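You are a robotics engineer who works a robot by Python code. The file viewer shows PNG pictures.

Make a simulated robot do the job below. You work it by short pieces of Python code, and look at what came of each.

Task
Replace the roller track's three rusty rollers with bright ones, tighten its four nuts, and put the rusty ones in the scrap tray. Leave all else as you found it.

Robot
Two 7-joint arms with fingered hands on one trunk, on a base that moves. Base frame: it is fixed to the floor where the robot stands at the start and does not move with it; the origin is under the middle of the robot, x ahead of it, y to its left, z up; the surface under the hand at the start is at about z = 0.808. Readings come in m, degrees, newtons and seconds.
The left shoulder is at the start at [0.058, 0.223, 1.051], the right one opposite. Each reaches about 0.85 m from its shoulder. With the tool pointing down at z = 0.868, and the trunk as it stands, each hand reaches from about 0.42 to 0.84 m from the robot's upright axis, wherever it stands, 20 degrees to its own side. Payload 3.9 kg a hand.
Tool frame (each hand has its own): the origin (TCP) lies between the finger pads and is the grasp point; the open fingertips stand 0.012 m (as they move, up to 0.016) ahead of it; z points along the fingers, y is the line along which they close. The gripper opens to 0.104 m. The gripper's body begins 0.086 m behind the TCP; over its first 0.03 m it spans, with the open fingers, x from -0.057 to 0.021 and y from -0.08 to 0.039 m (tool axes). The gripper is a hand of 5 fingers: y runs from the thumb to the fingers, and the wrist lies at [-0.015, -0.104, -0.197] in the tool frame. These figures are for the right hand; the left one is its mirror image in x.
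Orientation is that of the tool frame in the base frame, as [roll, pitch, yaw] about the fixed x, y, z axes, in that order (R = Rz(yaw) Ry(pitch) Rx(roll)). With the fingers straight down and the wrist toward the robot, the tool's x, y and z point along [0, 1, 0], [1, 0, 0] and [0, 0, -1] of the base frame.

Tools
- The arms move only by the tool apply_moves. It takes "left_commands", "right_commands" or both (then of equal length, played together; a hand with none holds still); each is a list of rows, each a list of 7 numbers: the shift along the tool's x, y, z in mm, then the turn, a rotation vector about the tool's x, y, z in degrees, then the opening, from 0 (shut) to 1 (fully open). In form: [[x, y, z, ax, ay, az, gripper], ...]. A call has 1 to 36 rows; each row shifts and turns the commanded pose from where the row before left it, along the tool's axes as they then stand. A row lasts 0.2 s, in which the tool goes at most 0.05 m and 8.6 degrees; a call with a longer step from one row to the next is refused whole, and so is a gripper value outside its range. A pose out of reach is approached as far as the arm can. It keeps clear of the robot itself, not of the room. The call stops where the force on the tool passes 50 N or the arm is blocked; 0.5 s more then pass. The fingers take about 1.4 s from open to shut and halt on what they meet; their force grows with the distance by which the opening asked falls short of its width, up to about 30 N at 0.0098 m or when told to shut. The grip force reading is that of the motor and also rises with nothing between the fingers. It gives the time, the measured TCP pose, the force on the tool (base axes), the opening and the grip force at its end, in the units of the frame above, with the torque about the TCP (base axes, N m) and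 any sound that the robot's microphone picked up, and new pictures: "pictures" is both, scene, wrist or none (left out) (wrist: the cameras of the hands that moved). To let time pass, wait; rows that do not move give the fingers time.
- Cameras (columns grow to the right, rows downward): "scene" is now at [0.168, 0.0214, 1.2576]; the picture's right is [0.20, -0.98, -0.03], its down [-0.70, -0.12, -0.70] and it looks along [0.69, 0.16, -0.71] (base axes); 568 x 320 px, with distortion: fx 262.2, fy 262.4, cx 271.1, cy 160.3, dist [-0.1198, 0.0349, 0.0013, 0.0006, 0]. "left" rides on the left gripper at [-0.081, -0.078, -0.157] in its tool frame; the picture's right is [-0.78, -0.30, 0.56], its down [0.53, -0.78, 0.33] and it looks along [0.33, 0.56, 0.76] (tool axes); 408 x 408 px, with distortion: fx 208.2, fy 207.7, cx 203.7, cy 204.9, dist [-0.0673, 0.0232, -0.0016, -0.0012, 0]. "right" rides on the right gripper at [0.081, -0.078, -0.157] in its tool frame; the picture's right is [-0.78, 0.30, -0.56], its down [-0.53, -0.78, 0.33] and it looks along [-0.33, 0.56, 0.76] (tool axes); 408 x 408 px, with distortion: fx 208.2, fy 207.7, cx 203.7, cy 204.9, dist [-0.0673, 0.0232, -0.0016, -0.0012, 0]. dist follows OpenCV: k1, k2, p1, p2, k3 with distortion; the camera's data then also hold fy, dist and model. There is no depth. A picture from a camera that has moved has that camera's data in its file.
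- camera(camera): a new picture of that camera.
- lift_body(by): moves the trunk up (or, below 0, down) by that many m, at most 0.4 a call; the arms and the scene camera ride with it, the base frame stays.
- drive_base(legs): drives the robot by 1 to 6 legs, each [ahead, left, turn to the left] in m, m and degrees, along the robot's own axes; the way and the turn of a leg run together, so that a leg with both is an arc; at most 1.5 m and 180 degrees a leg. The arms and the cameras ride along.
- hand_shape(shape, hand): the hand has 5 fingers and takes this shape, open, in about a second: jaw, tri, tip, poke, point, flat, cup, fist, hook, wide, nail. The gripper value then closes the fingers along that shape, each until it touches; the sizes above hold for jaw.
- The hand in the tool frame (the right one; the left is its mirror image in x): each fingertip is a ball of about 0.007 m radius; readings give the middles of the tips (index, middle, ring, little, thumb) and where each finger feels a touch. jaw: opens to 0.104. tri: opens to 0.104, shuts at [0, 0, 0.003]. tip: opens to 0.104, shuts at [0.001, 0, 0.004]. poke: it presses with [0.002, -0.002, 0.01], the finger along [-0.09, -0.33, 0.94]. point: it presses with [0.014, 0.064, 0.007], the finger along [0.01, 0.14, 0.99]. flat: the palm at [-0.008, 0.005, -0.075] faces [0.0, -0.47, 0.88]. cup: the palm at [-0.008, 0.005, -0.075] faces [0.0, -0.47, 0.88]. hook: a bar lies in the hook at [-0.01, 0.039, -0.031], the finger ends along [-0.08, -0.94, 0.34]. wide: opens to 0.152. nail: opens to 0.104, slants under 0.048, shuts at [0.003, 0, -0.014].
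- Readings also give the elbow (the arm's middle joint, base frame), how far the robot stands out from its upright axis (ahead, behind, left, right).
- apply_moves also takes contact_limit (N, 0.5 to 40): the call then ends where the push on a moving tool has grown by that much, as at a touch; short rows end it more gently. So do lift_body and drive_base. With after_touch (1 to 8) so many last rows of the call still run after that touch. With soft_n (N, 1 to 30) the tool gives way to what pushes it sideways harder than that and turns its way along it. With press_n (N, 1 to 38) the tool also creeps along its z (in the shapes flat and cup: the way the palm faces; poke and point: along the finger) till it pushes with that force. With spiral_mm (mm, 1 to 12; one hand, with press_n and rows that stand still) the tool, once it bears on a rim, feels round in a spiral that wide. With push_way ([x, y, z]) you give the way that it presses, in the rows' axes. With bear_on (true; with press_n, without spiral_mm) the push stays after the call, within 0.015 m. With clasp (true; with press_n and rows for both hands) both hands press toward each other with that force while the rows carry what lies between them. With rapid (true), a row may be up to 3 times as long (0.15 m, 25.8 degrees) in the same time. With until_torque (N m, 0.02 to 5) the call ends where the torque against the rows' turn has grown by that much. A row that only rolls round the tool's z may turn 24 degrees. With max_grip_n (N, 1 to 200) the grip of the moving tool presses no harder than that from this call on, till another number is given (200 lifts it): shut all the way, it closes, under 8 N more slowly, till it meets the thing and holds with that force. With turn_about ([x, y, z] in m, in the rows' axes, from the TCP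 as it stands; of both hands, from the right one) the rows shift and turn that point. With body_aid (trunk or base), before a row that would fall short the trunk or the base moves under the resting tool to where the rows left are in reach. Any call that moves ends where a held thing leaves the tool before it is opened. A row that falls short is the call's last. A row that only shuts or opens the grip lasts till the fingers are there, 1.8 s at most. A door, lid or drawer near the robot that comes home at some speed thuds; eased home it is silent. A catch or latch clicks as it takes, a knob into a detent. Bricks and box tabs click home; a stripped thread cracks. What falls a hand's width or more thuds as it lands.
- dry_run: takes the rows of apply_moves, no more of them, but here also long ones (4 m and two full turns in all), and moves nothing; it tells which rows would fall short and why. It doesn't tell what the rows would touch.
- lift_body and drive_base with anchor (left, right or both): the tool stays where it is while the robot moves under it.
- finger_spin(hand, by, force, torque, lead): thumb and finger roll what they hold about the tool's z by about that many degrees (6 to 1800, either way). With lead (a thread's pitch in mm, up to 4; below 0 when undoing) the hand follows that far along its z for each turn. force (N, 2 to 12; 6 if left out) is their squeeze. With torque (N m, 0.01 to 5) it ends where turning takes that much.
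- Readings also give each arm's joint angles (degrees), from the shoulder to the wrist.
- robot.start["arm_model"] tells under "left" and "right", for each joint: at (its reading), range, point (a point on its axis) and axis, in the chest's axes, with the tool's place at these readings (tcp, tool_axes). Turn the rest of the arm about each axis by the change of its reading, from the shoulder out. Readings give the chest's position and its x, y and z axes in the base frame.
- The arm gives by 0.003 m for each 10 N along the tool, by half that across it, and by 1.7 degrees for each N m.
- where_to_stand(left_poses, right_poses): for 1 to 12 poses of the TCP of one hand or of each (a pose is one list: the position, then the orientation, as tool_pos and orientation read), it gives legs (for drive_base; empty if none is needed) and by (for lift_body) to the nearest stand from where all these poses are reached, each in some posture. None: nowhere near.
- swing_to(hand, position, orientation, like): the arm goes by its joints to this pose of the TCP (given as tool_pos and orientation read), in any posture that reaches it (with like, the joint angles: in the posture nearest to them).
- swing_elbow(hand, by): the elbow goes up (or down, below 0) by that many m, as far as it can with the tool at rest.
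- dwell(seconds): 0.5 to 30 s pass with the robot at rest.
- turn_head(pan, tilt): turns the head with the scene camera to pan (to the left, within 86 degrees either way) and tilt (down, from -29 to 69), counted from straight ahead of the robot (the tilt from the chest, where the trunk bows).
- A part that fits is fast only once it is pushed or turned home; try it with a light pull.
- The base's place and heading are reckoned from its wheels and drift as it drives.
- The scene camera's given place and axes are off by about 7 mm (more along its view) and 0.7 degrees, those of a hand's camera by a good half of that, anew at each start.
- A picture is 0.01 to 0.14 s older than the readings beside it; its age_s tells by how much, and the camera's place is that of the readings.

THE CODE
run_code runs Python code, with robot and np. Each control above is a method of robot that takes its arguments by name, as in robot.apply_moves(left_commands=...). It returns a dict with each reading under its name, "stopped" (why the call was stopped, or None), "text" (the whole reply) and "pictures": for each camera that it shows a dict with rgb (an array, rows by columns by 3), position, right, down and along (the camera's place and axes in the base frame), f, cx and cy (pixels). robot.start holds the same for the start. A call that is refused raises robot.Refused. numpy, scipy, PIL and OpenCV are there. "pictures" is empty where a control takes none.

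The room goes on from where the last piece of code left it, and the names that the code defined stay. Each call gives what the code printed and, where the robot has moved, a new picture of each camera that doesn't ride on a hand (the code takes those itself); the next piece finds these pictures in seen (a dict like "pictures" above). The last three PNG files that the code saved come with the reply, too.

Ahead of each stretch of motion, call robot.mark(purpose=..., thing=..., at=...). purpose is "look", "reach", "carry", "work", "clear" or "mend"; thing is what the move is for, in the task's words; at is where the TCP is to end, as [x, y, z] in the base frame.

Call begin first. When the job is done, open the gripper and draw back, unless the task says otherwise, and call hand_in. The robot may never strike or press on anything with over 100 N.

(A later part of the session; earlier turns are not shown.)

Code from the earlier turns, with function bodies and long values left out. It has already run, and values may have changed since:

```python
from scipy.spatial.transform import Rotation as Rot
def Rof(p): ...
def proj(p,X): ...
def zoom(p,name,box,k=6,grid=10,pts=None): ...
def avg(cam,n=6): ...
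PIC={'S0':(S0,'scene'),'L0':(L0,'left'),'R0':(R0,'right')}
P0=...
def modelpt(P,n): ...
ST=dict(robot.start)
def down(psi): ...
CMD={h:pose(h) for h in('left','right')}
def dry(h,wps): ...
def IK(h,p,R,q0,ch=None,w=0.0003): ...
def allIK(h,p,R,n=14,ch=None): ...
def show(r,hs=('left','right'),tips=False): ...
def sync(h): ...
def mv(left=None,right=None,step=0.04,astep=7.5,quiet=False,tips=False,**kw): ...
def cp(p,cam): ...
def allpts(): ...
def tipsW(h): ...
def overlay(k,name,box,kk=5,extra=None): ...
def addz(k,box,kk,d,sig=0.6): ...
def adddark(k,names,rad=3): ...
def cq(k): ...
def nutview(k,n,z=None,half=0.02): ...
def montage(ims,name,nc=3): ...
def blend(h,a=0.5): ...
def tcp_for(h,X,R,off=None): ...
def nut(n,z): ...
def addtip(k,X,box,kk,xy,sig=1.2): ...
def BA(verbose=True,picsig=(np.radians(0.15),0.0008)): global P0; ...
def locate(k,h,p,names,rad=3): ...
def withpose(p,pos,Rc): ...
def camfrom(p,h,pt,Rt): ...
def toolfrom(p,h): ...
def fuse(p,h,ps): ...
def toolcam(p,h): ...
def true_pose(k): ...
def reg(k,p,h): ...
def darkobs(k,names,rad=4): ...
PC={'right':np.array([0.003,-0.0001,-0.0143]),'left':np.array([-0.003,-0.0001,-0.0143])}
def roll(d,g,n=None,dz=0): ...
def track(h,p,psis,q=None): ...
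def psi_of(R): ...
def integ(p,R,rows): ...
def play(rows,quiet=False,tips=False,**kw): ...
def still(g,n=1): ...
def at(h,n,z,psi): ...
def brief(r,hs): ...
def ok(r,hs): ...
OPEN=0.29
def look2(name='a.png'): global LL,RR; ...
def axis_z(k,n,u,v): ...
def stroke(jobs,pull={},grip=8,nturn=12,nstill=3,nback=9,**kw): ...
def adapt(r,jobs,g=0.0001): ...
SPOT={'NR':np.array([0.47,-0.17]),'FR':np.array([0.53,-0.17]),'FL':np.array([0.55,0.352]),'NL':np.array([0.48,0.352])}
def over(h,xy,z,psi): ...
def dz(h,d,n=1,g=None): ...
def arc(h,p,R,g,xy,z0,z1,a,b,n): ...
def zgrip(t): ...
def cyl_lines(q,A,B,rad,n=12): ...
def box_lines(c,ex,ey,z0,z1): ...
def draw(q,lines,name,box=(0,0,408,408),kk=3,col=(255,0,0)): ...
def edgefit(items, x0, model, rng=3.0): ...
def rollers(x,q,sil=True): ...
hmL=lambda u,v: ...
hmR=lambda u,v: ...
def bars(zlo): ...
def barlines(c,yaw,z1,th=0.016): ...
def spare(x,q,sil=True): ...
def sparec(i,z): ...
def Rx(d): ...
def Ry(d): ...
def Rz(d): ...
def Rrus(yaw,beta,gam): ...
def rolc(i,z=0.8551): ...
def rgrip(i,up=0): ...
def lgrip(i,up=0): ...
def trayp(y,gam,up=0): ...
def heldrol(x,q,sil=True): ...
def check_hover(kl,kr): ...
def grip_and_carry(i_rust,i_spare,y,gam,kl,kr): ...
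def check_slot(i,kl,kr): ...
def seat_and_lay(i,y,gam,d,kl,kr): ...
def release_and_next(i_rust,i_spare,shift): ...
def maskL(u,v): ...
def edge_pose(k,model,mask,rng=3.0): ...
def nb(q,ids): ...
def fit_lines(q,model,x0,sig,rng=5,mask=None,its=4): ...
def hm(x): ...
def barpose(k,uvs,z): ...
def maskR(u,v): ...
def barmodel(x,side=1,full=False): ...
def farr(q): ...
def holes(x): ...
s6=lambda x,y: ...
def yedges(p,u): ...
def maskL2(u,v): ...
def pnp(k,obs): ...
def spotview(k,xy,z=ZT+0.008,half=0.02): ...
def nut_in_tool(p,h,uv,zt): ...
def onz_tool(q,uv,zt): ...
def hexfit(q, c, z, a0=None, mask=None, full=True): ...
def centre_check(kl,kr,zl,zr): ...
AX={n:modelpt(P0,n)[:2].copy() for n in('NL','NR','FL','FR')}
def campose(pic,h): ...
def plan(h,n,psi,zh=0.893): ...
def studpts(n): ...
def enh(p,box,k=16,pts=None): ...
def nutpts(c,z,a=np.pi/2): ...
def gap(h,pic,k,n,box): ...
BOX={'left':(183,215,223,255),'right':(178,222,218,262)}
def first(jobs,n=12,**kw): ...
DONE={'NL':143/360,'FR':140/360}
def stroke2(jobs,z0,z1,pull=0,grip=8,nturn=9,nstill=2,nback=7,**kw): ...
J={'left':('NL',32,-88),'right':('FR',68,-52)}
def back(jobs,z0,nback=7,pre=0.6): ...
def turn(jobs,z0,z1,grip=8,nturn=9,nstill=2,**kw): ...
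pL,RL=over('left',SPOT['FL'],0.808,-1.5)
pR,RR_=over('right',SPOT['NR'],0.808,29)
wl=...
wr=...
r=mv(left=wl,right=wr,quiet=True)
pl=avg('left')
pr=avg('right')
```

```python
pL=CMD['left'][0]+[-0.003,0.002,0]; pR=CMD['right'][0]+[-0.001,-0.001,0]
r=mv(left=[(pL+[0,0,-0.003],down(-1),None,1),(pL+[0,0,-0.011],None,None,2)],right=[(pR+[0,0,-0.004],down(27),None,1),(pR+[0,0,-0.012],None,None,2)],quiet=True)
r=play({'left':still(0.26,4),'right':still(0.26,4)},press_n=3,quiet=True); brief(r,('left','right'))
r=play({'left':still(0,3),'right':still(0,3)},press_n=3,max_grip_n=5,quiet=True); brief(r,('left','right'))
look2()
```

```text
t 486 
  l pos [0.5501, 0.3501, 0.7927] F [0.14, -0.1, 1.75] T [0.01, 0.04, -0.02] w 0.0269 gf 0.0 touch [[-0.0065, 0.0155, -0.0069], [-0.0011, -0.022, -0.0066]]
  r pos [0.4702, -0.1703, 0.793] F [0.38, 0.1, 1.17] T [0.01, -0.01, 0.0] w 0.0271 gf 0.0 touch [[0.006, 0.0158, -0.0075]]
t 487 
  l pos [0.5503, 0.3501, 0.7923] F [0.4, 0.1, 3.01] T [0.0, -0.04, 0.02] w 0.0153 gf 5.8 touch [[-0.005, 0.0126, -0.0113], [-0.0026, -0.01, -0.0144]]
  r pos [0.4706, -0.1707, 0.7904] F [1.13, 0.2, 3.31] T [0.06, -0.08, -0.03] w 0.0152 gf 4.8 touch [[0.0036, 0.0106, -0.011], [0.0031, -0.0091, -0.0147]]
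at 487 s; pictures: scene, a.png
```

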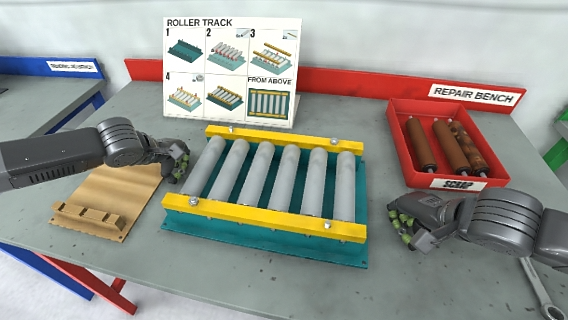

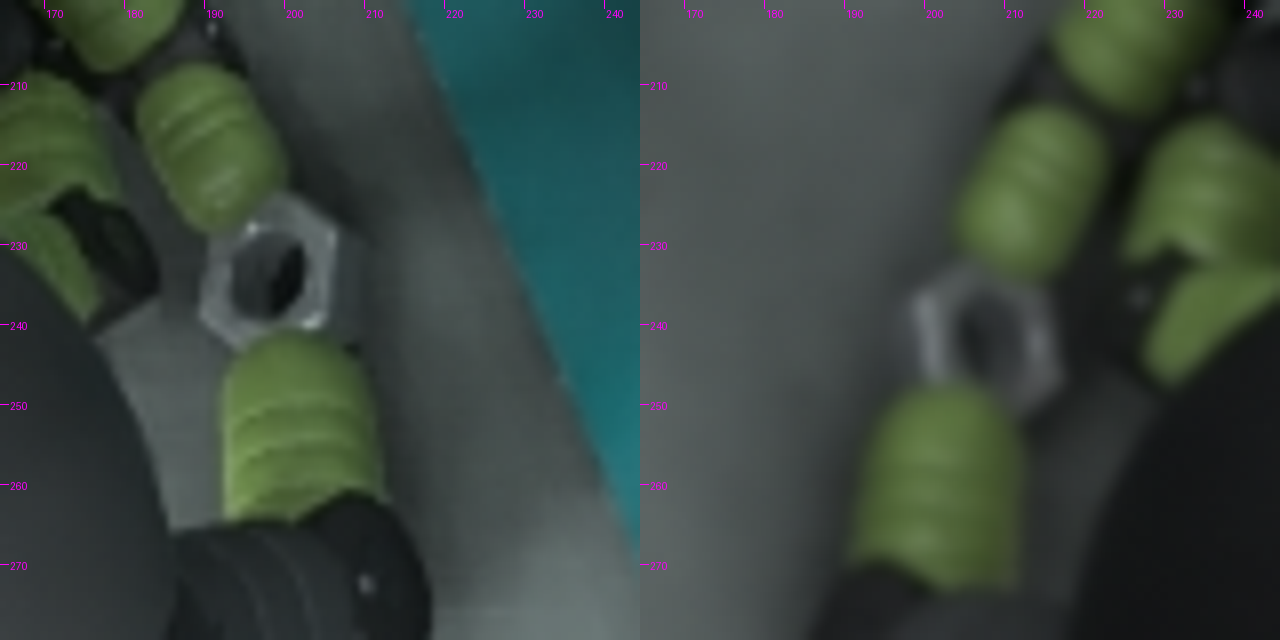

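```python
wl=plan('left','FL',58,0.891); wr=plan('right','NR',88,0.891)
print(dry('left',wl+[(*at('left','FL',0.874,0),0),(*at('left','FL',0.874,-62),0)])); print(dry('right',wr+[(*at('right','NR',0.874,25),0),(*at('right','NR',0.874,-52),0)]))
print(ST['left_joint angles'],ST['right_joint angles'],ST['chest position'])
```

```text
every row is in reach
left fingertips at the last pose, as now bent (base frame): [[0.645, 0.218, 0.887], [0.648, 0.238, 0.922], [0.661, 0.248, 0.93], [0.67, 0.254, 0.936], [0.632, 0.243, 0.889]]
every row is in reach
right fingertips at the last pose, as now bent (base frame): [[0.422, -0.023, 0.891], [0.402, -0.018, 0.925], [0.387, -0.025, 0.934], [0.378, -0.031, 0.939], [0.404, -0.001, 0.892]]
[116.1, 66.9, -122.4, 104.6, 62.8, -43.7, 50.9] [92.3, 59.3, -94.2, 124.0, 54.2, -56.1, 48.1] [0.0194, -0.0008, 1.0579]
at 487 s; pictures: scene
```

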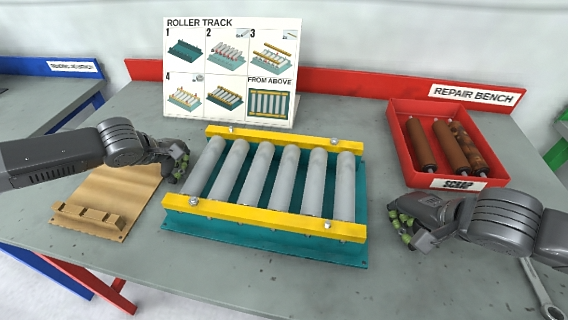

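```python
robot.mark(purpose='carry',thing='nuts',at=[float(v) for v in wr[-1][0]])
r=mv(left=wl+[(wl[-1][0],None,0,3)],right=wr+[(wr[-1][0],None,0,3)],quiet=True,max_grip_n=6); brief(r,('left','right'))
pl=avg('left'); pr=avg('right'); reg('L40',pl,'left'); reg('R44',pr,'right')
NUT={'left':onz_tool(toolcam(pl,'left'),(197.8,233.6),-0.015),'right':onz_tool(toolcam(pr,'right'),(207.3,241.5),-0.0155)}; print(NUT)
montage([gap('left',pl,'L40','FL',BOX['left']),gap('right',pr,'R44','NR',BOX['right'])],'a.png',2)
def barpts(n):
    cy,sy=np.cos(P0['yaw']),np.sin(P0['yaw']); A=modelpt(P0,n); sg=1 if n[1]=='L' else -1
    return [[A[0]+s*0.013*cy-t*sy,A[1]+s*0.013*sy+t*cy,0.8785] for s in(-1,1) for t in sg*np.linspace(-0.09,0.066,14)]
montage([zoom(pl,None,(150,170,300,320),5,pts=proj(cq('L40'),barpts('FL'))),zoom(pr,None,(120,170,270,320),5,pts=proj(cq('R44'),barpts('NR')))],'b.png',2)
```

```text
t 491 
  l pos [0.6355, 0.2322, 0.8905] F [-0.27, -0.1, -0.44] T [0.01, 0.02, -0.02] w 0.0121 gf 6.1 touch [[-0.0013, 0.008, -0.0111], [-0.0022, -0.0085, -0.0146]]
  r pos [0.4167, -0.012, 0.8939] F [-0.02, 0.09, 0.13] T [0.03, 0.03, 0.01] w 0.0120 gf 6.1 touch [[0.0014, 0.008, -0.0113], [-0.0003, -0.0093, -0.0128]]
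{'left': array([-0.0036, -0.0005, -0.015 ]), 'right': array([ 0.0024, -0.0016, -0.0155])}
left [0.6364 0.2307 0.8903] [0.6374 0.2314 0.891 ] [0.6392 0.2284 0.9053] [0.7 1.3]
right [ 0.4165 -0.0128  0.8938] [ 0.4165 -0.0134  0.891 ] [ 0.4142 -0.0144  0.9093] [-0.7  1. ]
at 491 s; pictures: scene, a.png, b.png
```

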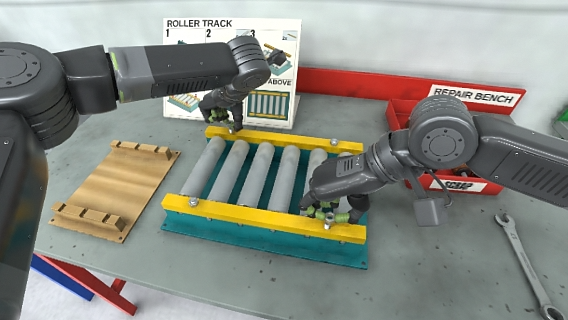

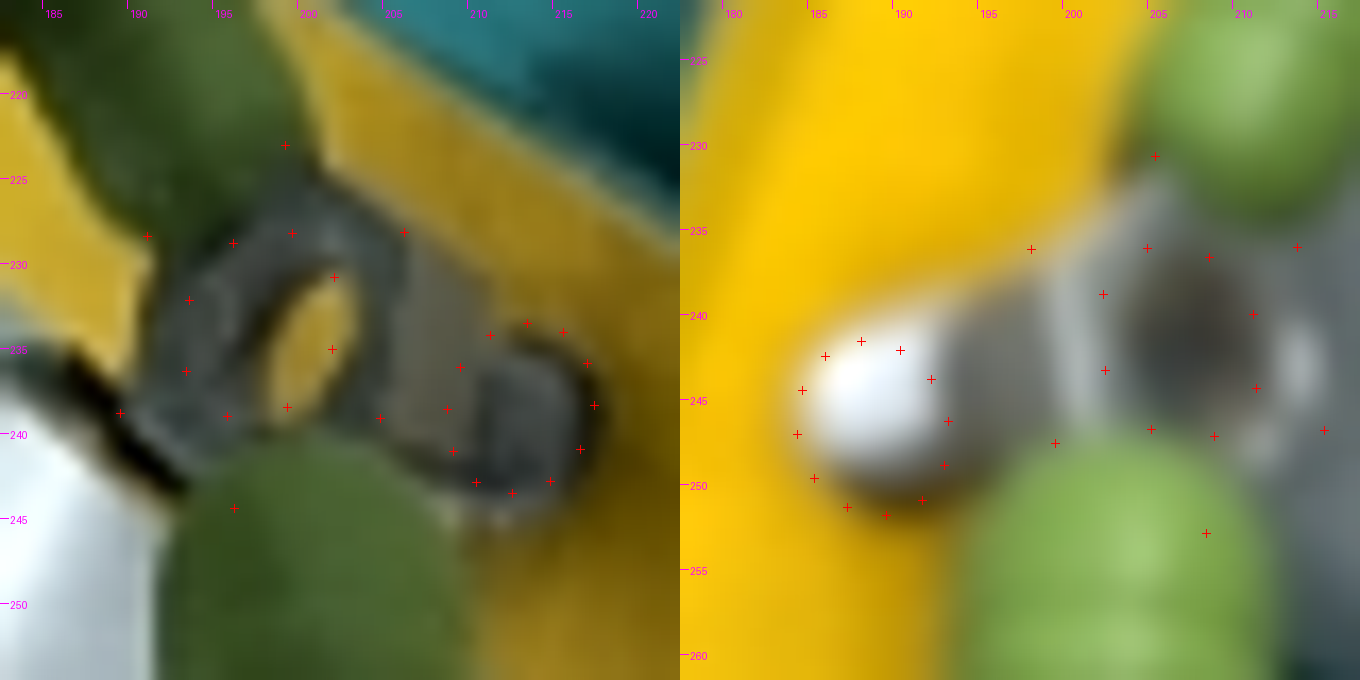

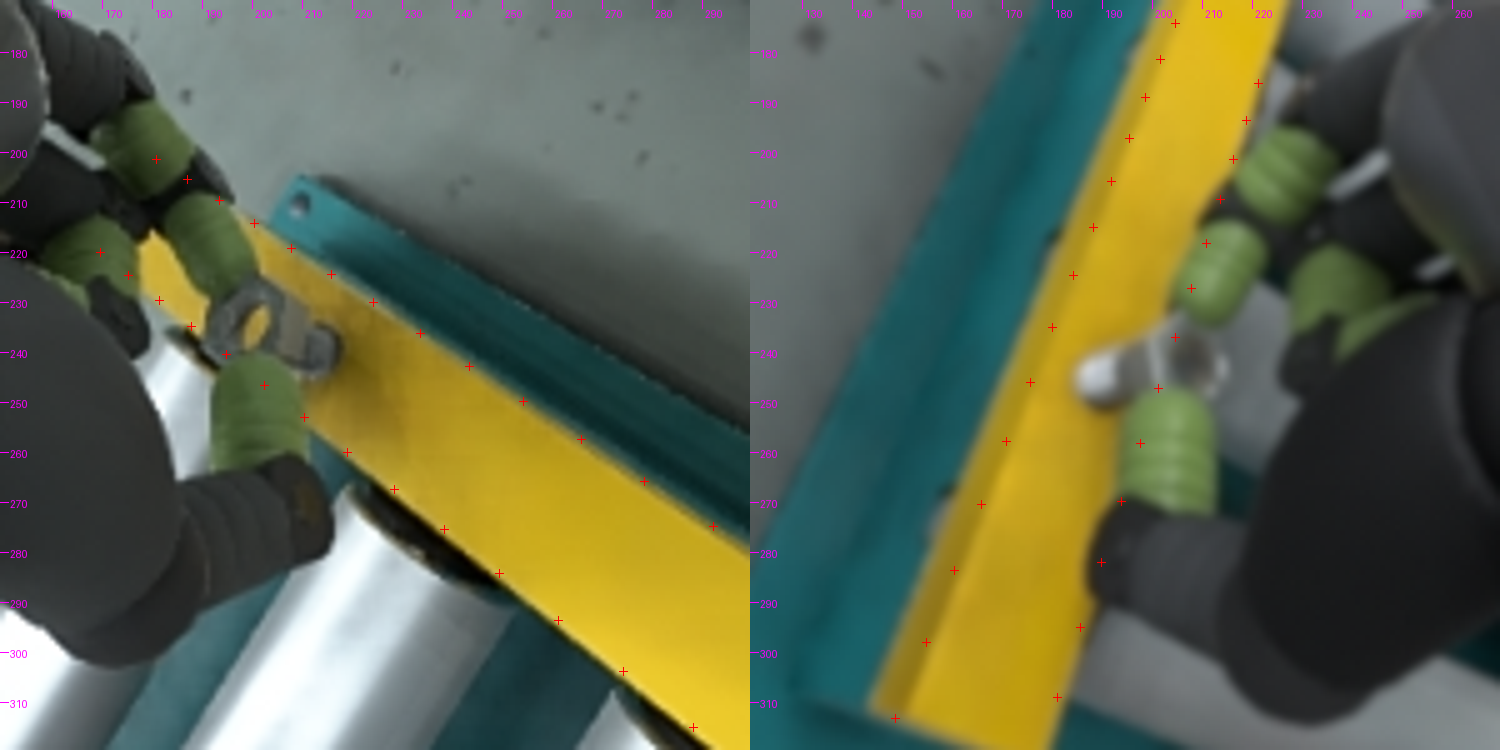

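```python
NUT['right']+=[-0.0005,0.0002,0]; NUT['left']+=[-0.0002,-0.0001,0]
pL=CMD['left'][0]+[-0.0006,0.0016,-0.0045]; pR=CMD['right'][0]+[-0.0016,0.0018,-0.0075]
r=mv(left=[(pL,None,0,2),(pL,None,0,2)],right=[(pR,None,0,2),(pR,None,0,2)],quiet=True); brief(r,('left','right'))
pl=avg('left'); pr=avg('right'); reg('L41',pl,'left'); reg('R45',pr,'right')
montage([gap('left',pl,'L41','FL',BOX['left']),gap('right',pr,'R45','NR',BOX['right'])],'a.png',2)
```

```text
t 492 
  l pos [0.6373, 0.2322, 0.8863] F [-0.23, -0.11, -0.22] T [0.02, 0.0, 0.0] w 0.0121 gf 6.1 touch [[-0.0017, 0.0083, -0.0113], [-0.0018, -0.0086, -0.0139]]
  r pos [0.4165, -0.011, 0.8865] F [0.37, 0.11, -0.56] T [-0.02, -0.02, 0.02] w 0.0120 gf 6.2 touch [[0.0009, 0.008, -0.0108], [0.0011, -0.0093, -0.0136]]
left [0.6372 0.2318 0.8868] [0.6368 0.233  0.8865] [0.6401 0.2294 0.9018] [-0.3  0.3]
right [ 0.4159 -0.0108  0.8856] [ 0.4149 -0.0116  0.8835] [ 0.4141 -0.0121  0.9011] [-0.6 -1.3]
at 492 s; pictures: scene, a.png
```

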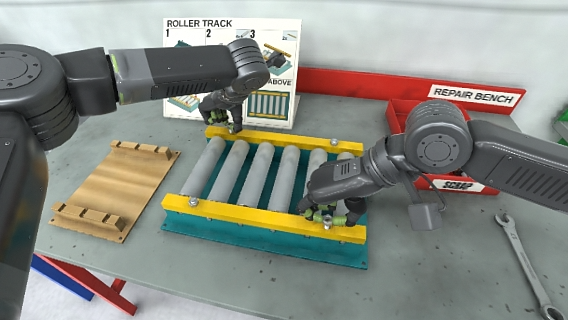

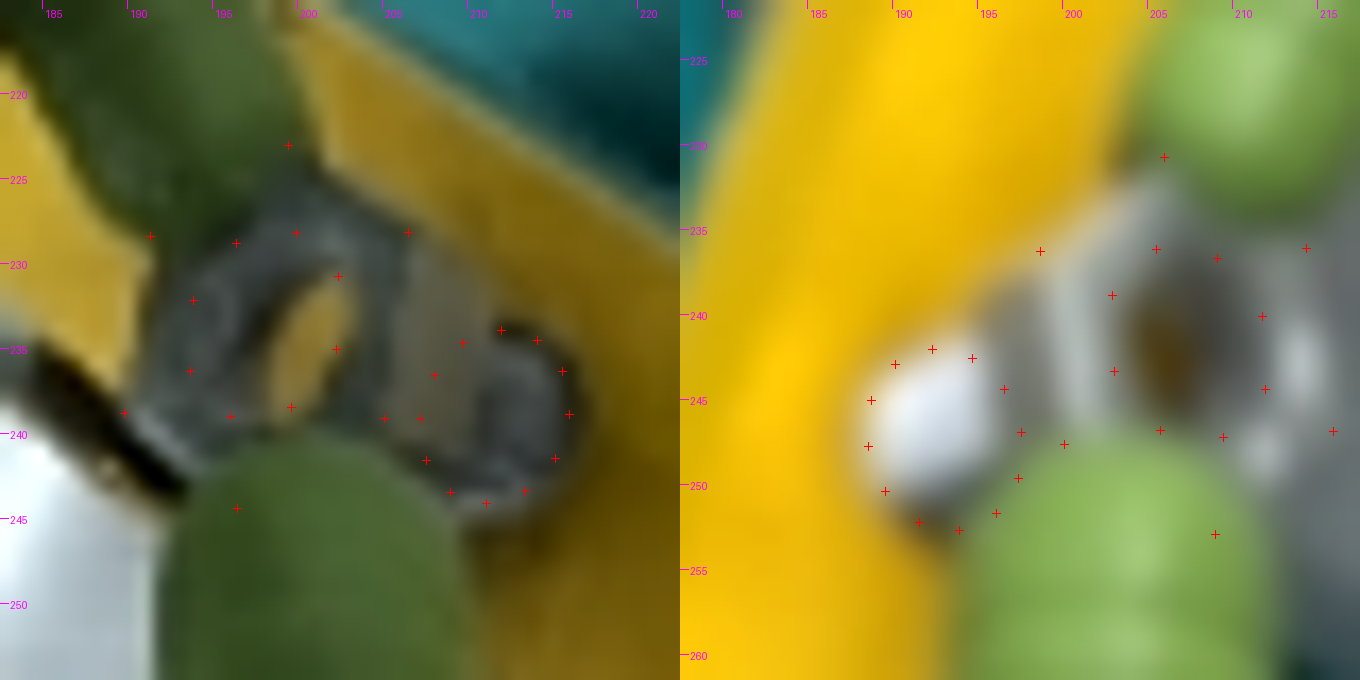

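```python
robot.mark(purpose='carry',thing='nuts',at=[0.415,-0.012,0.876])
pL=CMD['left'][0]+[-0.0003,0.0002,0]; pR=CMD['right'][0]+[-0.0006,-0.0008,0]
r=mv(left=[(pL+[0,0,-0.0015],None,0,1),(pL+[0,0,-0.0118],None,0,6)],right=[(pR+[0,0,-0.0005],None,0,1),(pR+[0,0,-0.0108],None,0,6)],contact_limit=2.5,quiet=True); brief(r,('left','right')); print(r['left_contact_force'],r['right_contact_force'])
look2()
```

```text
t 494 stopped in row 5 (right hand): the force on the tool changed by as much as was asked; the commanded pose now lies on the row's line, as far along as the tool got
  l pos [0.6353, 0.232, 0.8813] F None T [0.0, 0.02, -0.02] w 0.0121 gf 6.2 touch [[-0.0008, 0.0084, -0.0114], [-0.0024, -0.0093, -0.0138]]
  r pos [0.4149, -0.0138, 0.8828] F None T [0.01, 0.02, -0.01] w 0.0128 gf 5.7 touch [[0.0002, 0.0081, -0.0109], [0.0016, -0.0087, -0.0151]]
[0.6, 1.2, -0.7] [-0.8, 0.7, -0.3]
at 494 s; pictures: scene, a.png
```

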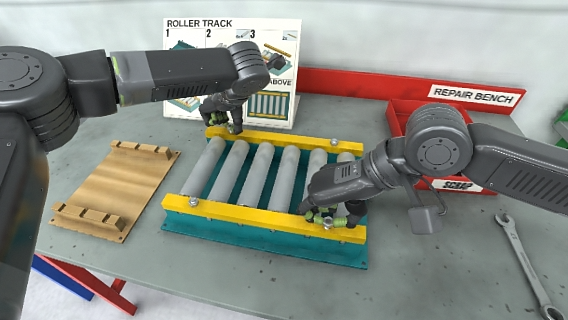

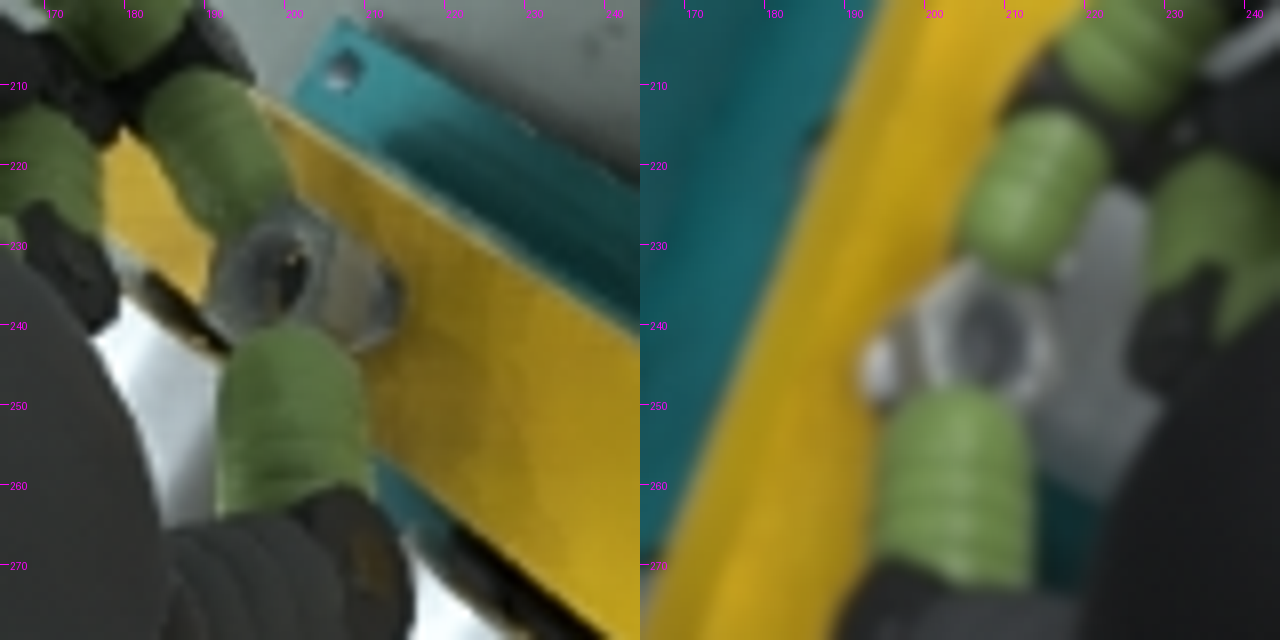

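```python
pl=avg('left'); pr=avg('right'); reg('L42',pl,'left'); reg('R46',pr,'right')
montage([gap('left',pl,'L42','FL',BOX['left']),gap('right',pr,'R46','NR',BOX['right'])],'a.png',2)
ps=avg('scene'); zoom(ps,'b.png',(305,200,355,240),20,pts=proj(cp(ps,'scene'),studpts('NR')[:12]))
```

```text
left [0.6359 0.232  0.8818] [0.6353 0.232  0.8813] [0.6388 0.2296 0.8968] [1.1 0.1]
right [ 0.4141 -0.0131  0.8832] [ 0.4149 -0.0138  0.8828] [ 0.4123 -0.0145  0.8987] [1.2 1.1]
at 494 s; pictures: a.png, b.png
```

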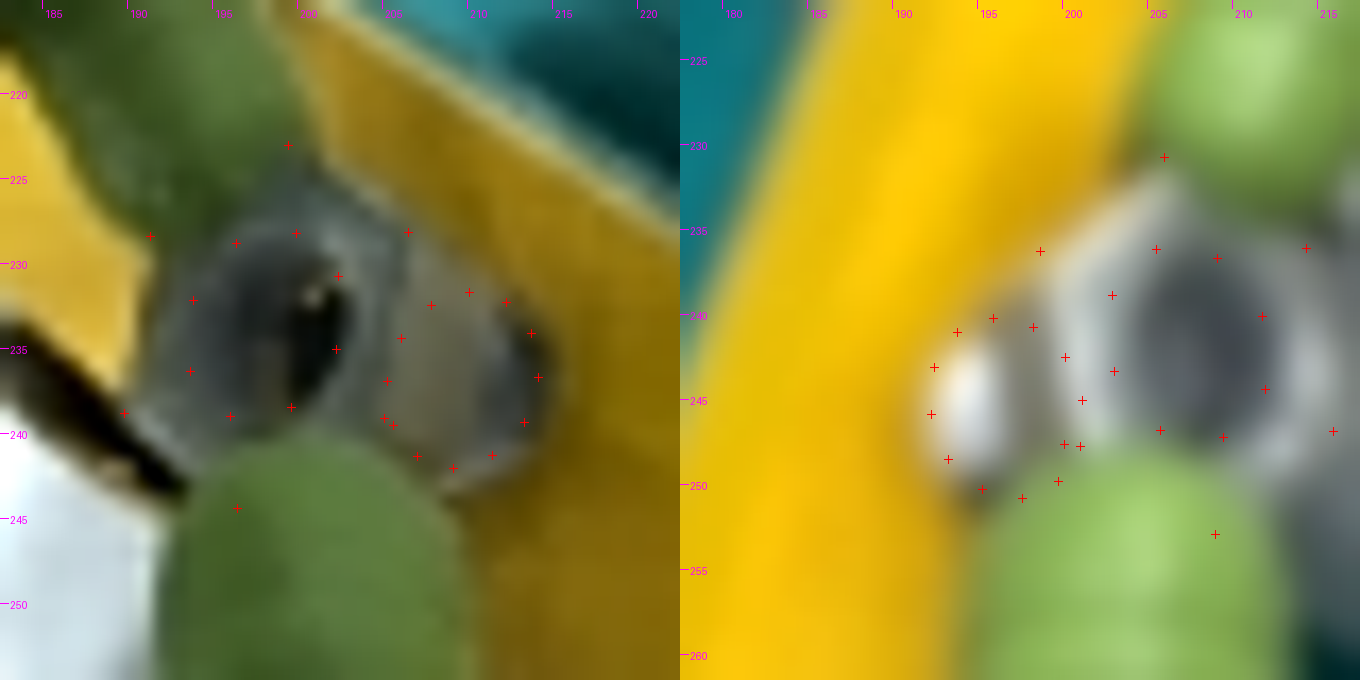

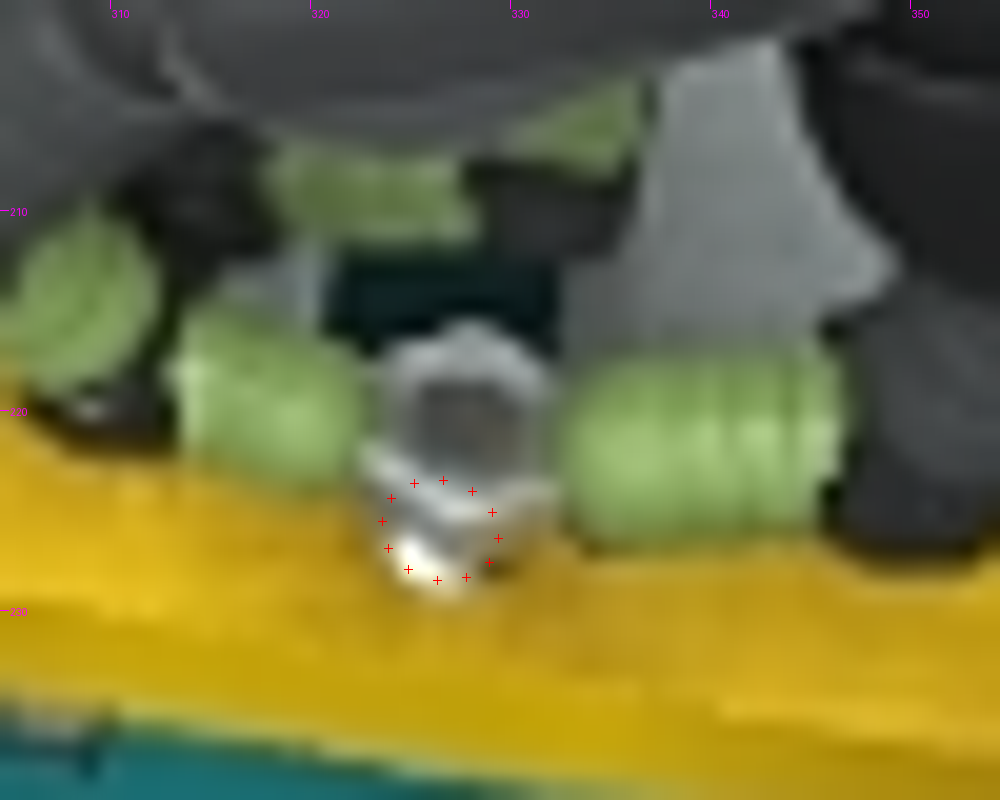

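```python
pL=CMD['left'][0]+[0.0008,0.0005,0]; pR=CMD['right'][0]+[0.0011,0.001,0]
r=mv(left=[(pL,None,0,1),(pL+[0,0,-0.0058],None,0,5)],right=[(pR,None,0,1),(pR+[0,0,-0.0075],None,0,5)],contact_limit=3,quiet=True); brief(r,('left','right')); print(r['left_contact_force'],r['right_contact_force'])
look2()
```

```text
t 495 
  l pos [0.6352, 0.2336, 0.8753] F None T [0.03, -0.04, 0.01] w 0.0126 gf 5.9 touch [[-0.001, 0.007, -0.0107], [-0.0017, -0.0097, -0.0145]]
  r pos [0.4146, -0.0125, 0.8759] F None T [0.03, 0.01, -0.01] w 0.0127 gf 6.0 touch [[0.0001, 0.0073, -0.0109], [0.0021, -0.0095, -0.0136]]
[-1.5, 0.2, 0.1] [0.1, -1.5, 0.6]
at 495 s; pictures: scene, a.png
```

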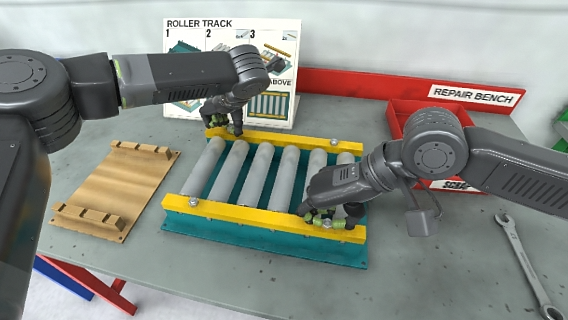

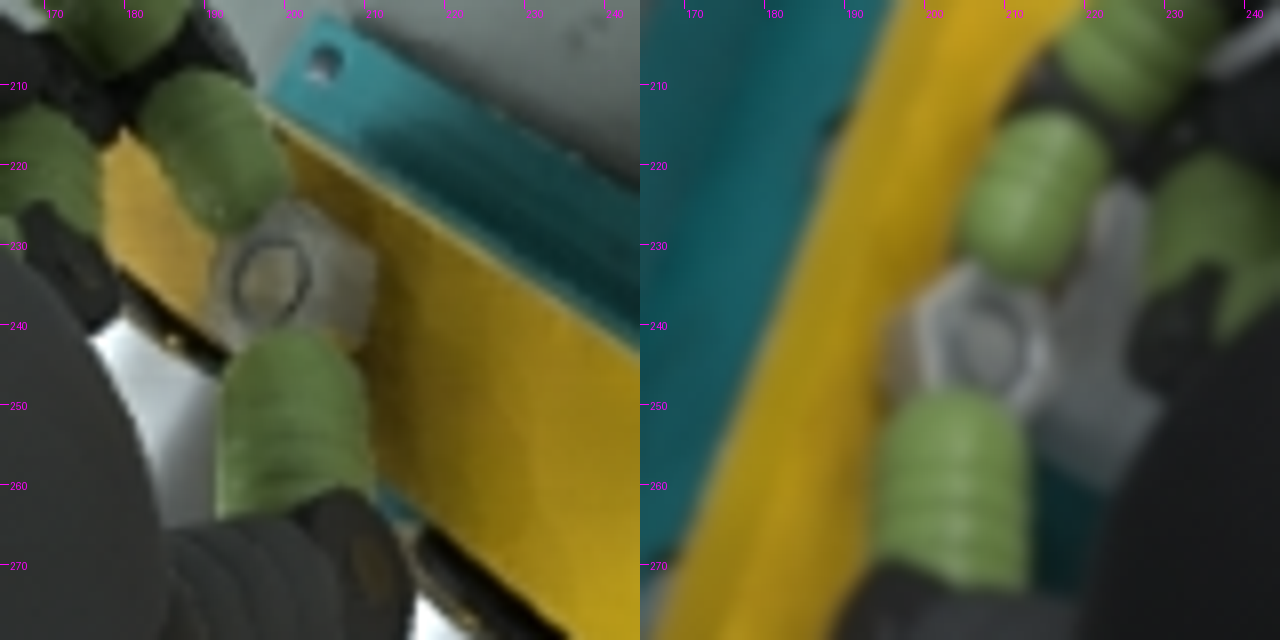

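```python
AX['FL']=np.array([0.6388,0.2302]); AX['NR']=np.array([0.4131,-0.0137])
for h in('left','right'): CMD[h]=(CMD[h][0],down(psi_of(CMD[h][1])))
robot.mark(purpose='work',thing='nuts',at=[0.415,-0.013,0.875])
r=first({'left':('FL',-62),'right':('NR',-32)},n=10,press_n=2,max_grip_n=7)
DONE['FL']=DONE['NR']=1/3
for h in('left','right'): CMD[h]=(CMD[h][0],down(psi_of(CMD[h][1])))
J={'left':('FL',58,-62),'right':('NR',88,-32)}
if ok(r,J): r=stroke2(J,0.8752,0.8738)
if ok(r,J): r=stroke2(J,0.8748,0.8738,pull=0.002,nstill=4)
look2()
```

```text
t 498 
  l pos [0.644, 0.2317, 0.8751] F [-1.37, -3.36, 1.58] T [0.03, -0.03, 0.06] w 0.0127 gf 7.1 touch [[-0.0017, 0.0088, -0.0121], [-0.0016, -0.0089, -0.0149]]
  r pos [0.4134, -0.0145, 0.8753] F [1.51, -2.52, 1.58] T [0.0, -0.03, -0.01] w 0.0130 gf 7.1 touch [[-0.0002, 0.0086, -0.01], [0.0018, -0.0088, -0.0155]]
Traceback (most recent call last):
  File "code123", line 8, in <module>
    if ok(r,J): r=stroke2(J,0.8752,0.8738)
                  ~~~~~~~^^^^^^^^^^^^^^^^^
  File "code109", line 11, in stroke2
    r=play(rows,quiet=True,max_grip_n=grip,**kw)
  File "code24", line 11, in play
    r=upd(robot.apply_moves(**{h+'_commands':v for h,v in rows.items()},**kw))
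          ~~~~~~~~~~~~~~~~~^^^^^^^^^^^^^^^^^^^^^^^^^^^^^^^^^^^^^^^^^^^^^^^^^^
Refused: row 2 steps farther than a row can; nothing moved
at 498 s; pictures: scene
```

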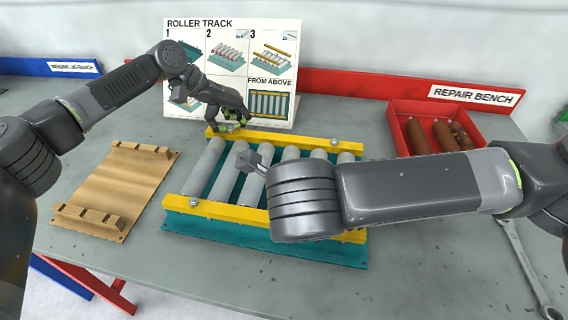

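```python
def arc(h,p,R,g,xy,z0,z1,a,b,n):
    out=[]; e=p-tcp_for(h,[xy[0],xy[1],0],down(a)); e[2]=0
    for i in range(1,n+1):
        R1=down(a+(b-a)*i/n); p1=tcp_for(h,[xy[0],xy[1],0],R1)+e*(1-i/n); p1[2]=z0+(z1-z0)*i/n
        rv=np.degrees(Rot.from_matrix(R.T@R1).as_rotvec())
        out.append([*(R.T@(p1-p)*1000),0,0,rv[2],g]); p,R=p1,R@Rot.from_rotvec([0,0,np.radians(rv[2])]).as_matrix()
    return out,p,R
look2('b.png')
r=back(J,0.8748,pre=0); r=turn(J,0.8750,0.8738)
if ok(r,J):
    r=back(J,0.8745); r=turn(J,0.8746,0.8736,nstill=0)
    r=play({h:[[0,0,-2,0,0,0,0]]+still(0,3) for h in J},quiet=True); brief(r,J)
look2()
```

```text
back {'left': [-0.9, -0.3, -0.5], 'right': [-1.0, 0.2, -0.6]} {'left': [0.4, 0.0, -0.4], 'right': [-0.1, -0.6, -0.4]} None
{'FL': np.float64(0.67), 'NR': np.float64(0.67)} {'left': [1.5, -0.4, 0.4], 'right': [-0.2, 1.2, 0.9]} {'left': -62.1, 'right': -32.0}
t 505 
  l pos [0.643, 0.2311, 0.8742] F [1.05, -3.76, 0.43] T [0.04, 0.0, 0.02] w 0.0095 gf 8.5 touch [[-0.0029, 0.0078, -0.0125], [-0.0021, -0.0093, -0.0147]]
  r pos [0.4114, -0.0151, 0.8747] F [4.38, 0.39, 0.04] T [-0.04, 0.05, 0.01] w 0.0113 gf 8.1 touch [[0.0021, 0.0083, -0.013], [0.0025, -0.0089, -0.0149]]
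back {'left': [-0.8, 0.2, -0.1], 'right': [0.2, 1.1, 0.4]} {'left': [0.6, 0.4, 0.6], 'right': [0.5, -0.7, 0.7]} None
{'FL': np.float64(1.0), 'NR': np.float64(1.0)} {'left': [1.5, -0.8, 0.5], 'right': [1.0, 0.1, 0.1]} {'left': -62.0, 'right': -32.0}
t 513 
  l pos [0.643, 0.2307, 0.8741] F None T [-0.01, 0.01, 0.04] w 0.0118 gf 7.7 touch [[-0.0027, 0.0091, -0.0128], [-0.0029, -0.0084, -0.016]]
  r pos [0.4126, -0.0162, 0.8737] F None T [-0.05, 0.01, 0.01] w 0.0126 gf 7.9 touch [[0.0025, 0.0091, -0.013], [0.0027, -0.0082, -0.0149]]
t 514 
  l pos [0.643, 0.2307, 0.8745] F [1.44, -3.5, -1.22] T [0.06, 0.02, 0.01] w 0.0117 gf 7.5 touch [[-0.0028, 0.0088, -0.0135], [-0.0032, -0.0086, -0.0148]]
  r pos [0.4125, -0.0162, 0.8741] F [2.22, 2.72, -1.94] T [-0.03, 0.01, 0.02] w 0.0118 gf 8.1 touch [[0.0022, 0.0083, -0.0129], [0.0023, -0.0078, -0.0153]]
at 514 s; pictures: scene, b.png, a.png
```

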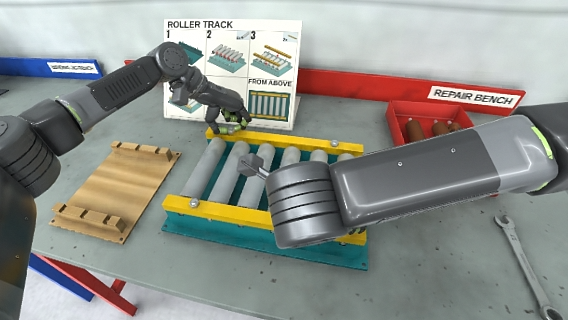

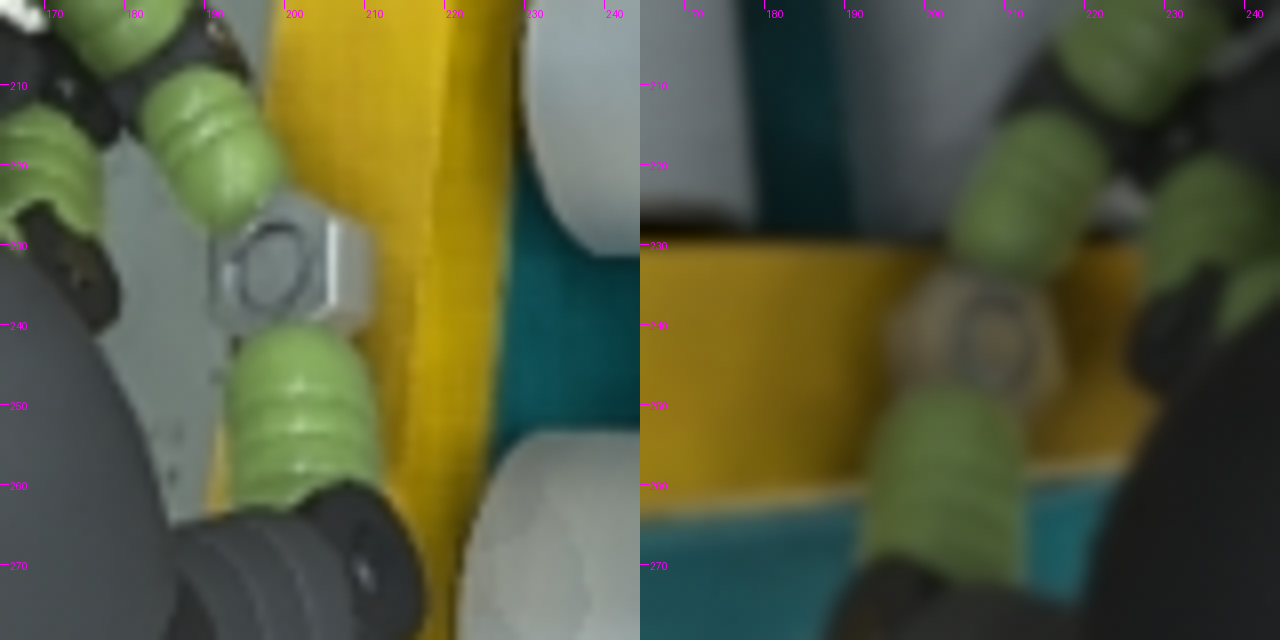

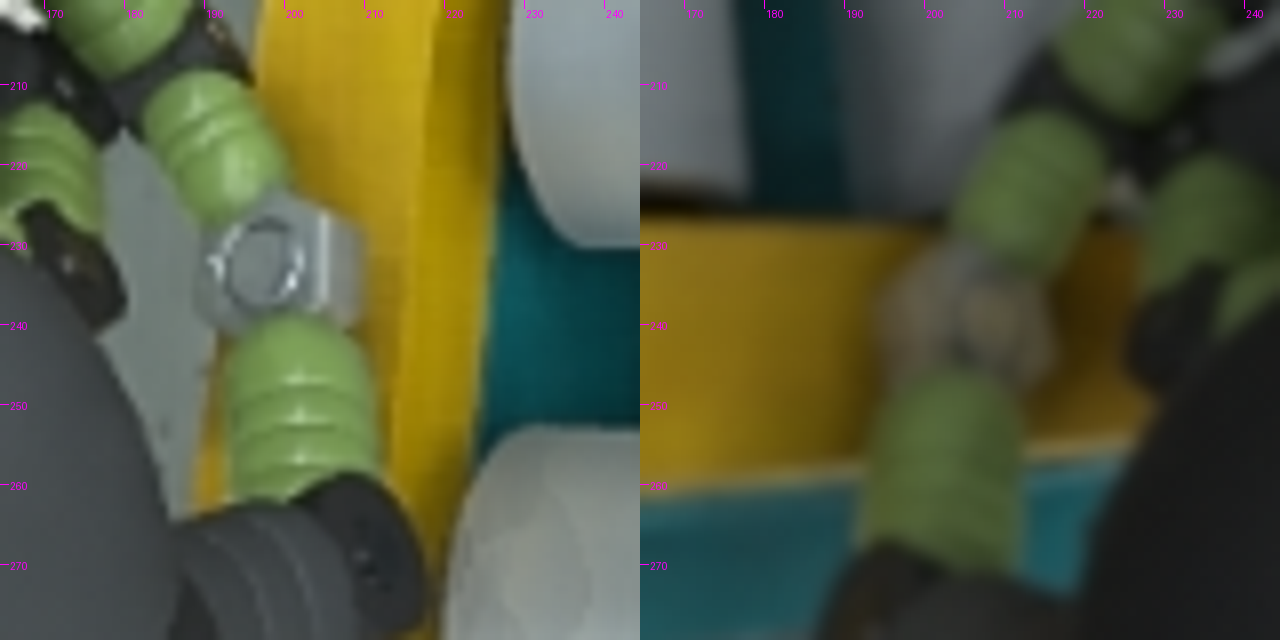

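```python
AX['FL']+=[0.0002,-0.0007]; AX['NR']+=[0.0006,0.0003]
for i in range(5):
    r=back(J,0.8738); r=turn(J,0.8738,0.8733)
    if not ok(r,J) or max(abs(r[h+'_torque'][2]) for h in J)>0.09: break
    for h,(n,a,b) in J.items(): AX[n]+=np.clip(np.array(r[h+'_mean force'][:2])*0.00008,-0.0003,0.0003)
print(AX); look2()
```

```text
back {'left': [0.3, 0.7, 0.4], 'right': [-2.0, -1.1, 1.1]} {'left': [-0.1, 0.1, -0.3], 'right': [-0.1, -0.7, 0.5]} None
{'FL': np.float64(1.33), 'NR': np.float64(1.33)} {'left': [-0.2, 0.6, -0.3], 'right': [-1.1, 1.5, 0.1]} {'left': -62.1, 'right': -31.9}
t 522 
  l pos [0.6415, 0.2314, 0.873] F [3.51, -1.94, 1.38] T [0.0, 0.07, 0.02] w 0.0116 gf 7.6 touch [[-0.0024, 0.008, -0.0131], [-0.0006, -0.0087, -0.0137]]
  r pos [0.4111, -0.0145, 0.8734] F [0.93, -0.5, 1.77] T [0.02, 0.04, 0.0] w 0.0122 gf 7.9 touch [[0.002, 0.0091, -0.0126], [0.0028, -0.0077, -0.0162]]
back {'left': [-1.2, -1.7, -0.1], 'right': [-1.3, 0.2, -1.2]} {'left': [-0.2, 0.3, 0.4], 'right': [0.5, -0.2, 0.6]} None
{'FL': np.float64(1.67), 'NR': np.float64(1.67)} {'left': [0.6, 1.6, -1.8], 'right': [-0.4, -0.1, -0.2]} {'left': -62.1, 'right': -31.7}
t 528 
  l pos [0.6426, 0.2323, 0.8715] F [-0.64, -4.06, 0.4] T [0.03, 0.01, 0.05] w 0.0111 gf 7.4 touch [[-0.0026, 0.0086, -0.0135], [-0.0028, -0.0091, -0.0154]]
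  r pos [0.4119, -0.0161, 0.8731] F [-3.93, -0.48, 0.33] T [0.03, -0.02, 0.02] w 0.0113 gf 7.9 touch [[0.0017, 0.0079, -0.0123], [0.0033, -0.0082, -0.015]]
back {'left': [-1.0, 0.6, -0.1], 'right': [0.8, -0.9, -0.2]} {'left': [0.2, -0.8, -0.4], 'right': [-0.5, 0.4, 0.6]} None
{'FL': np.float64(2.0), 'NR': np.float64(2.0)} {'left': [1.2, 1.3, 0.7], 'right': [1.0, 1.0, -0.7]} {'left': -61.7, 'right': -31.9}
t 536 
  l pos [0.6431, 0.2317, 0.874] F [-2.45, -1.01, 0.23] T [0.0, 0.01, 0.02] w 0.0123 gf 7.9 touch [[-0.002, 0.0081, -0.0118], [-0.0009, -0.0091, -0.0115]]
  r pos [0.413, -0.0151, 0.8726] F [-1.67, -3.01, 0.06] T [0.05, -0.07, 0.06] w 0.0113 gf 8.3 touch [[0.0023, 0.0082, -0.0113], [0.0024, -0.0094, -0.014]]
back {'left': [-0.4, -0.5, 0.4], 'right': [-1.2, -0.1, -0.4]} {'left': [0.5, 0.1, 0.0], 'right': [-0.2, -0.5, 0.1]} None
{'FL': np.float64(2.33), 'NR': np.float64(2.33)} {'left': [-0.8, 0.9, -0.4], 'right': [0.9, 0.4, 0.5]} {'left': -62.0, 'right': -31.7}
t 543 
  l pos [0.6409, 0.2312, 0.8729] F [0.9, 2.55, 0.61] T [-0.05, 0.06, 0.04] w 0.0127 gf 7.8 touch [[-0.0023, 0.0082, -0.0115], [0.0012, -0.009, -0.0109]]
  r pos [0.4127, -0.0159, 0.8738] F [-2.45, -1.43, 1.37] T [0.03, -0.05, 0.02] w 0.0130 gf 7.8 touch [[-0.0004, 0.0085, -0.0087], [0.0024, -0.0089, -0.0139]]
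back {'left': [-0.0, -1.1, -1.4], 'right': [-0.5, -0.1, 0.0]} {'left': [0.0, 0.5, 0.4], 'right': [0.3, 0.3, -1.5]} None
{'FL': np.float64(2.67), 'NR': np.float64(2.66)} {'left': [0.7, 0.0, 0.6], 'right': [0.1, 0.4, 0.0]} {'left': -61.8, 'right': -31.7}
t 550 
  l pos [0.6425, 0.2305, 0.8739] F [-1.9, 1.81, 0.57] T [0.01, 0.02, 0.03] w 0.0126 gf 7.7 touch [[-0.002, 0.0077, -0.012], [-0.0009, -0.009, -0.011]]
  r pos [0.4117, -0.016, 0.8733] F [-0.02, -0.7, 1.98] T [-0.05, 0.04, -0.01] w 0.0131 gf 8.0 touch [[-0.0005, 0.0086, -0.0087], [0.0032, -0.0088, -0.014]]
{'NL': array([0.4189, 0.2344]), 'NR': array([ 0.4131, -0.0139]), 'FL': array([0.639 , 0.2293]), 'FR': array([ 0.6331, -0.0191])}
at 550 s; pictures: scene, a.png
```

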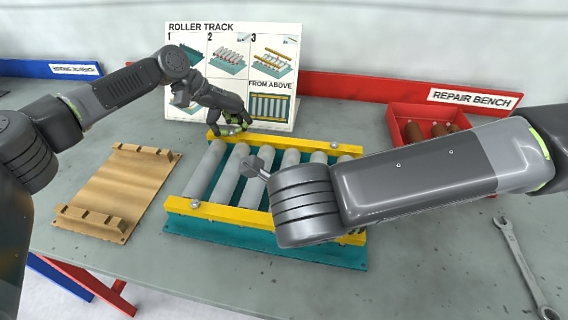

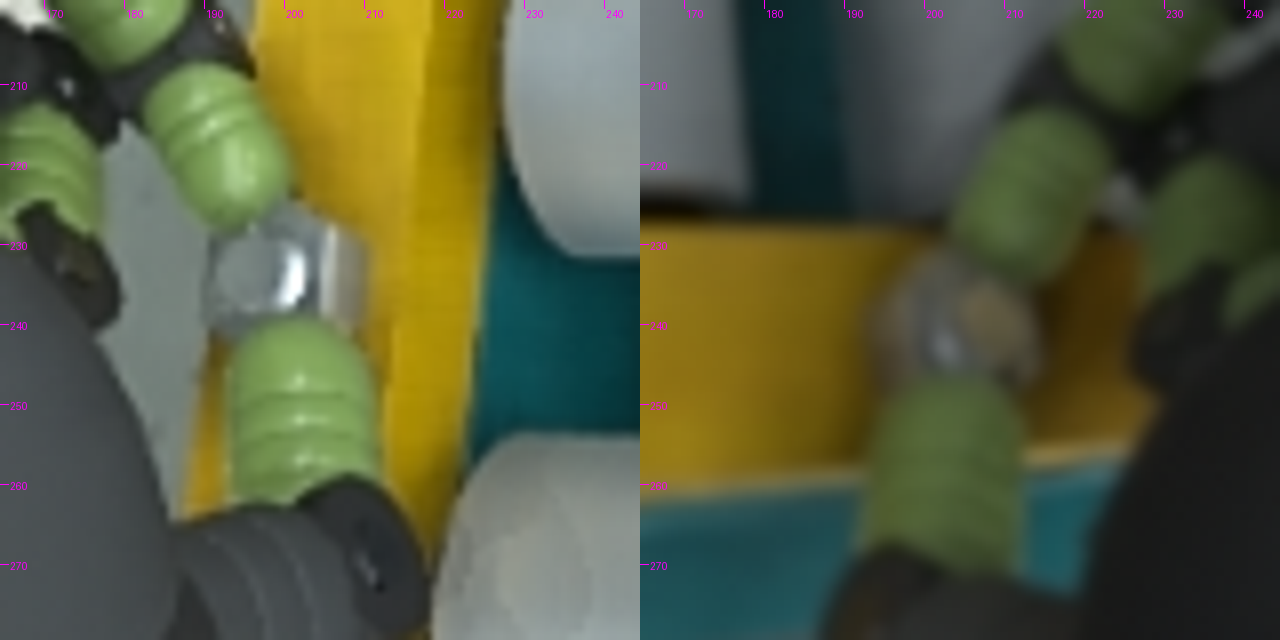

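```python
r=back(J,0.8736); r=turn(J,0.8736,0.8730,until_torque=0.09,nturn=11)
look2()
```

```text
back {'left': [-0.7, -1.6, -0.4], 'right': [-0.0, -0.2, 0.2]} {'left': [-0.2, 0.6, 0.0], 'right': [0.0, -0.1, 1.2]} None
{'FL': np.float64(3.0), 'NR': np.float64(3.0)} {'left': [1.4, 0.3, 0.4], 'right': [1.0, 0.7, -0.3]} {'left': -61.8, 'right': -32.0}
t 558 
  l pos [0.643, 0.2309, 0.8734] F [0.8, 0.13, 0.32] T [0.0, 0.0, 0.02] w 0.0119 gf 8.4 touch [[-0.0022, 0.0082, -0.0119], [-0.0003, -0.0092, -0.0112]]
  r pos [0.4126, -0.0158, 0.8727] F [-0.06, 1.57, 2.35] T [-0.05, 0.03, -0.01] w 0.0130 gf 8.0 touch [[-0.0004, 0.0083, -0.0095], [0.0019, -0.0091, -0.0129]]
at 558 s; pictures: scene, a.png
```

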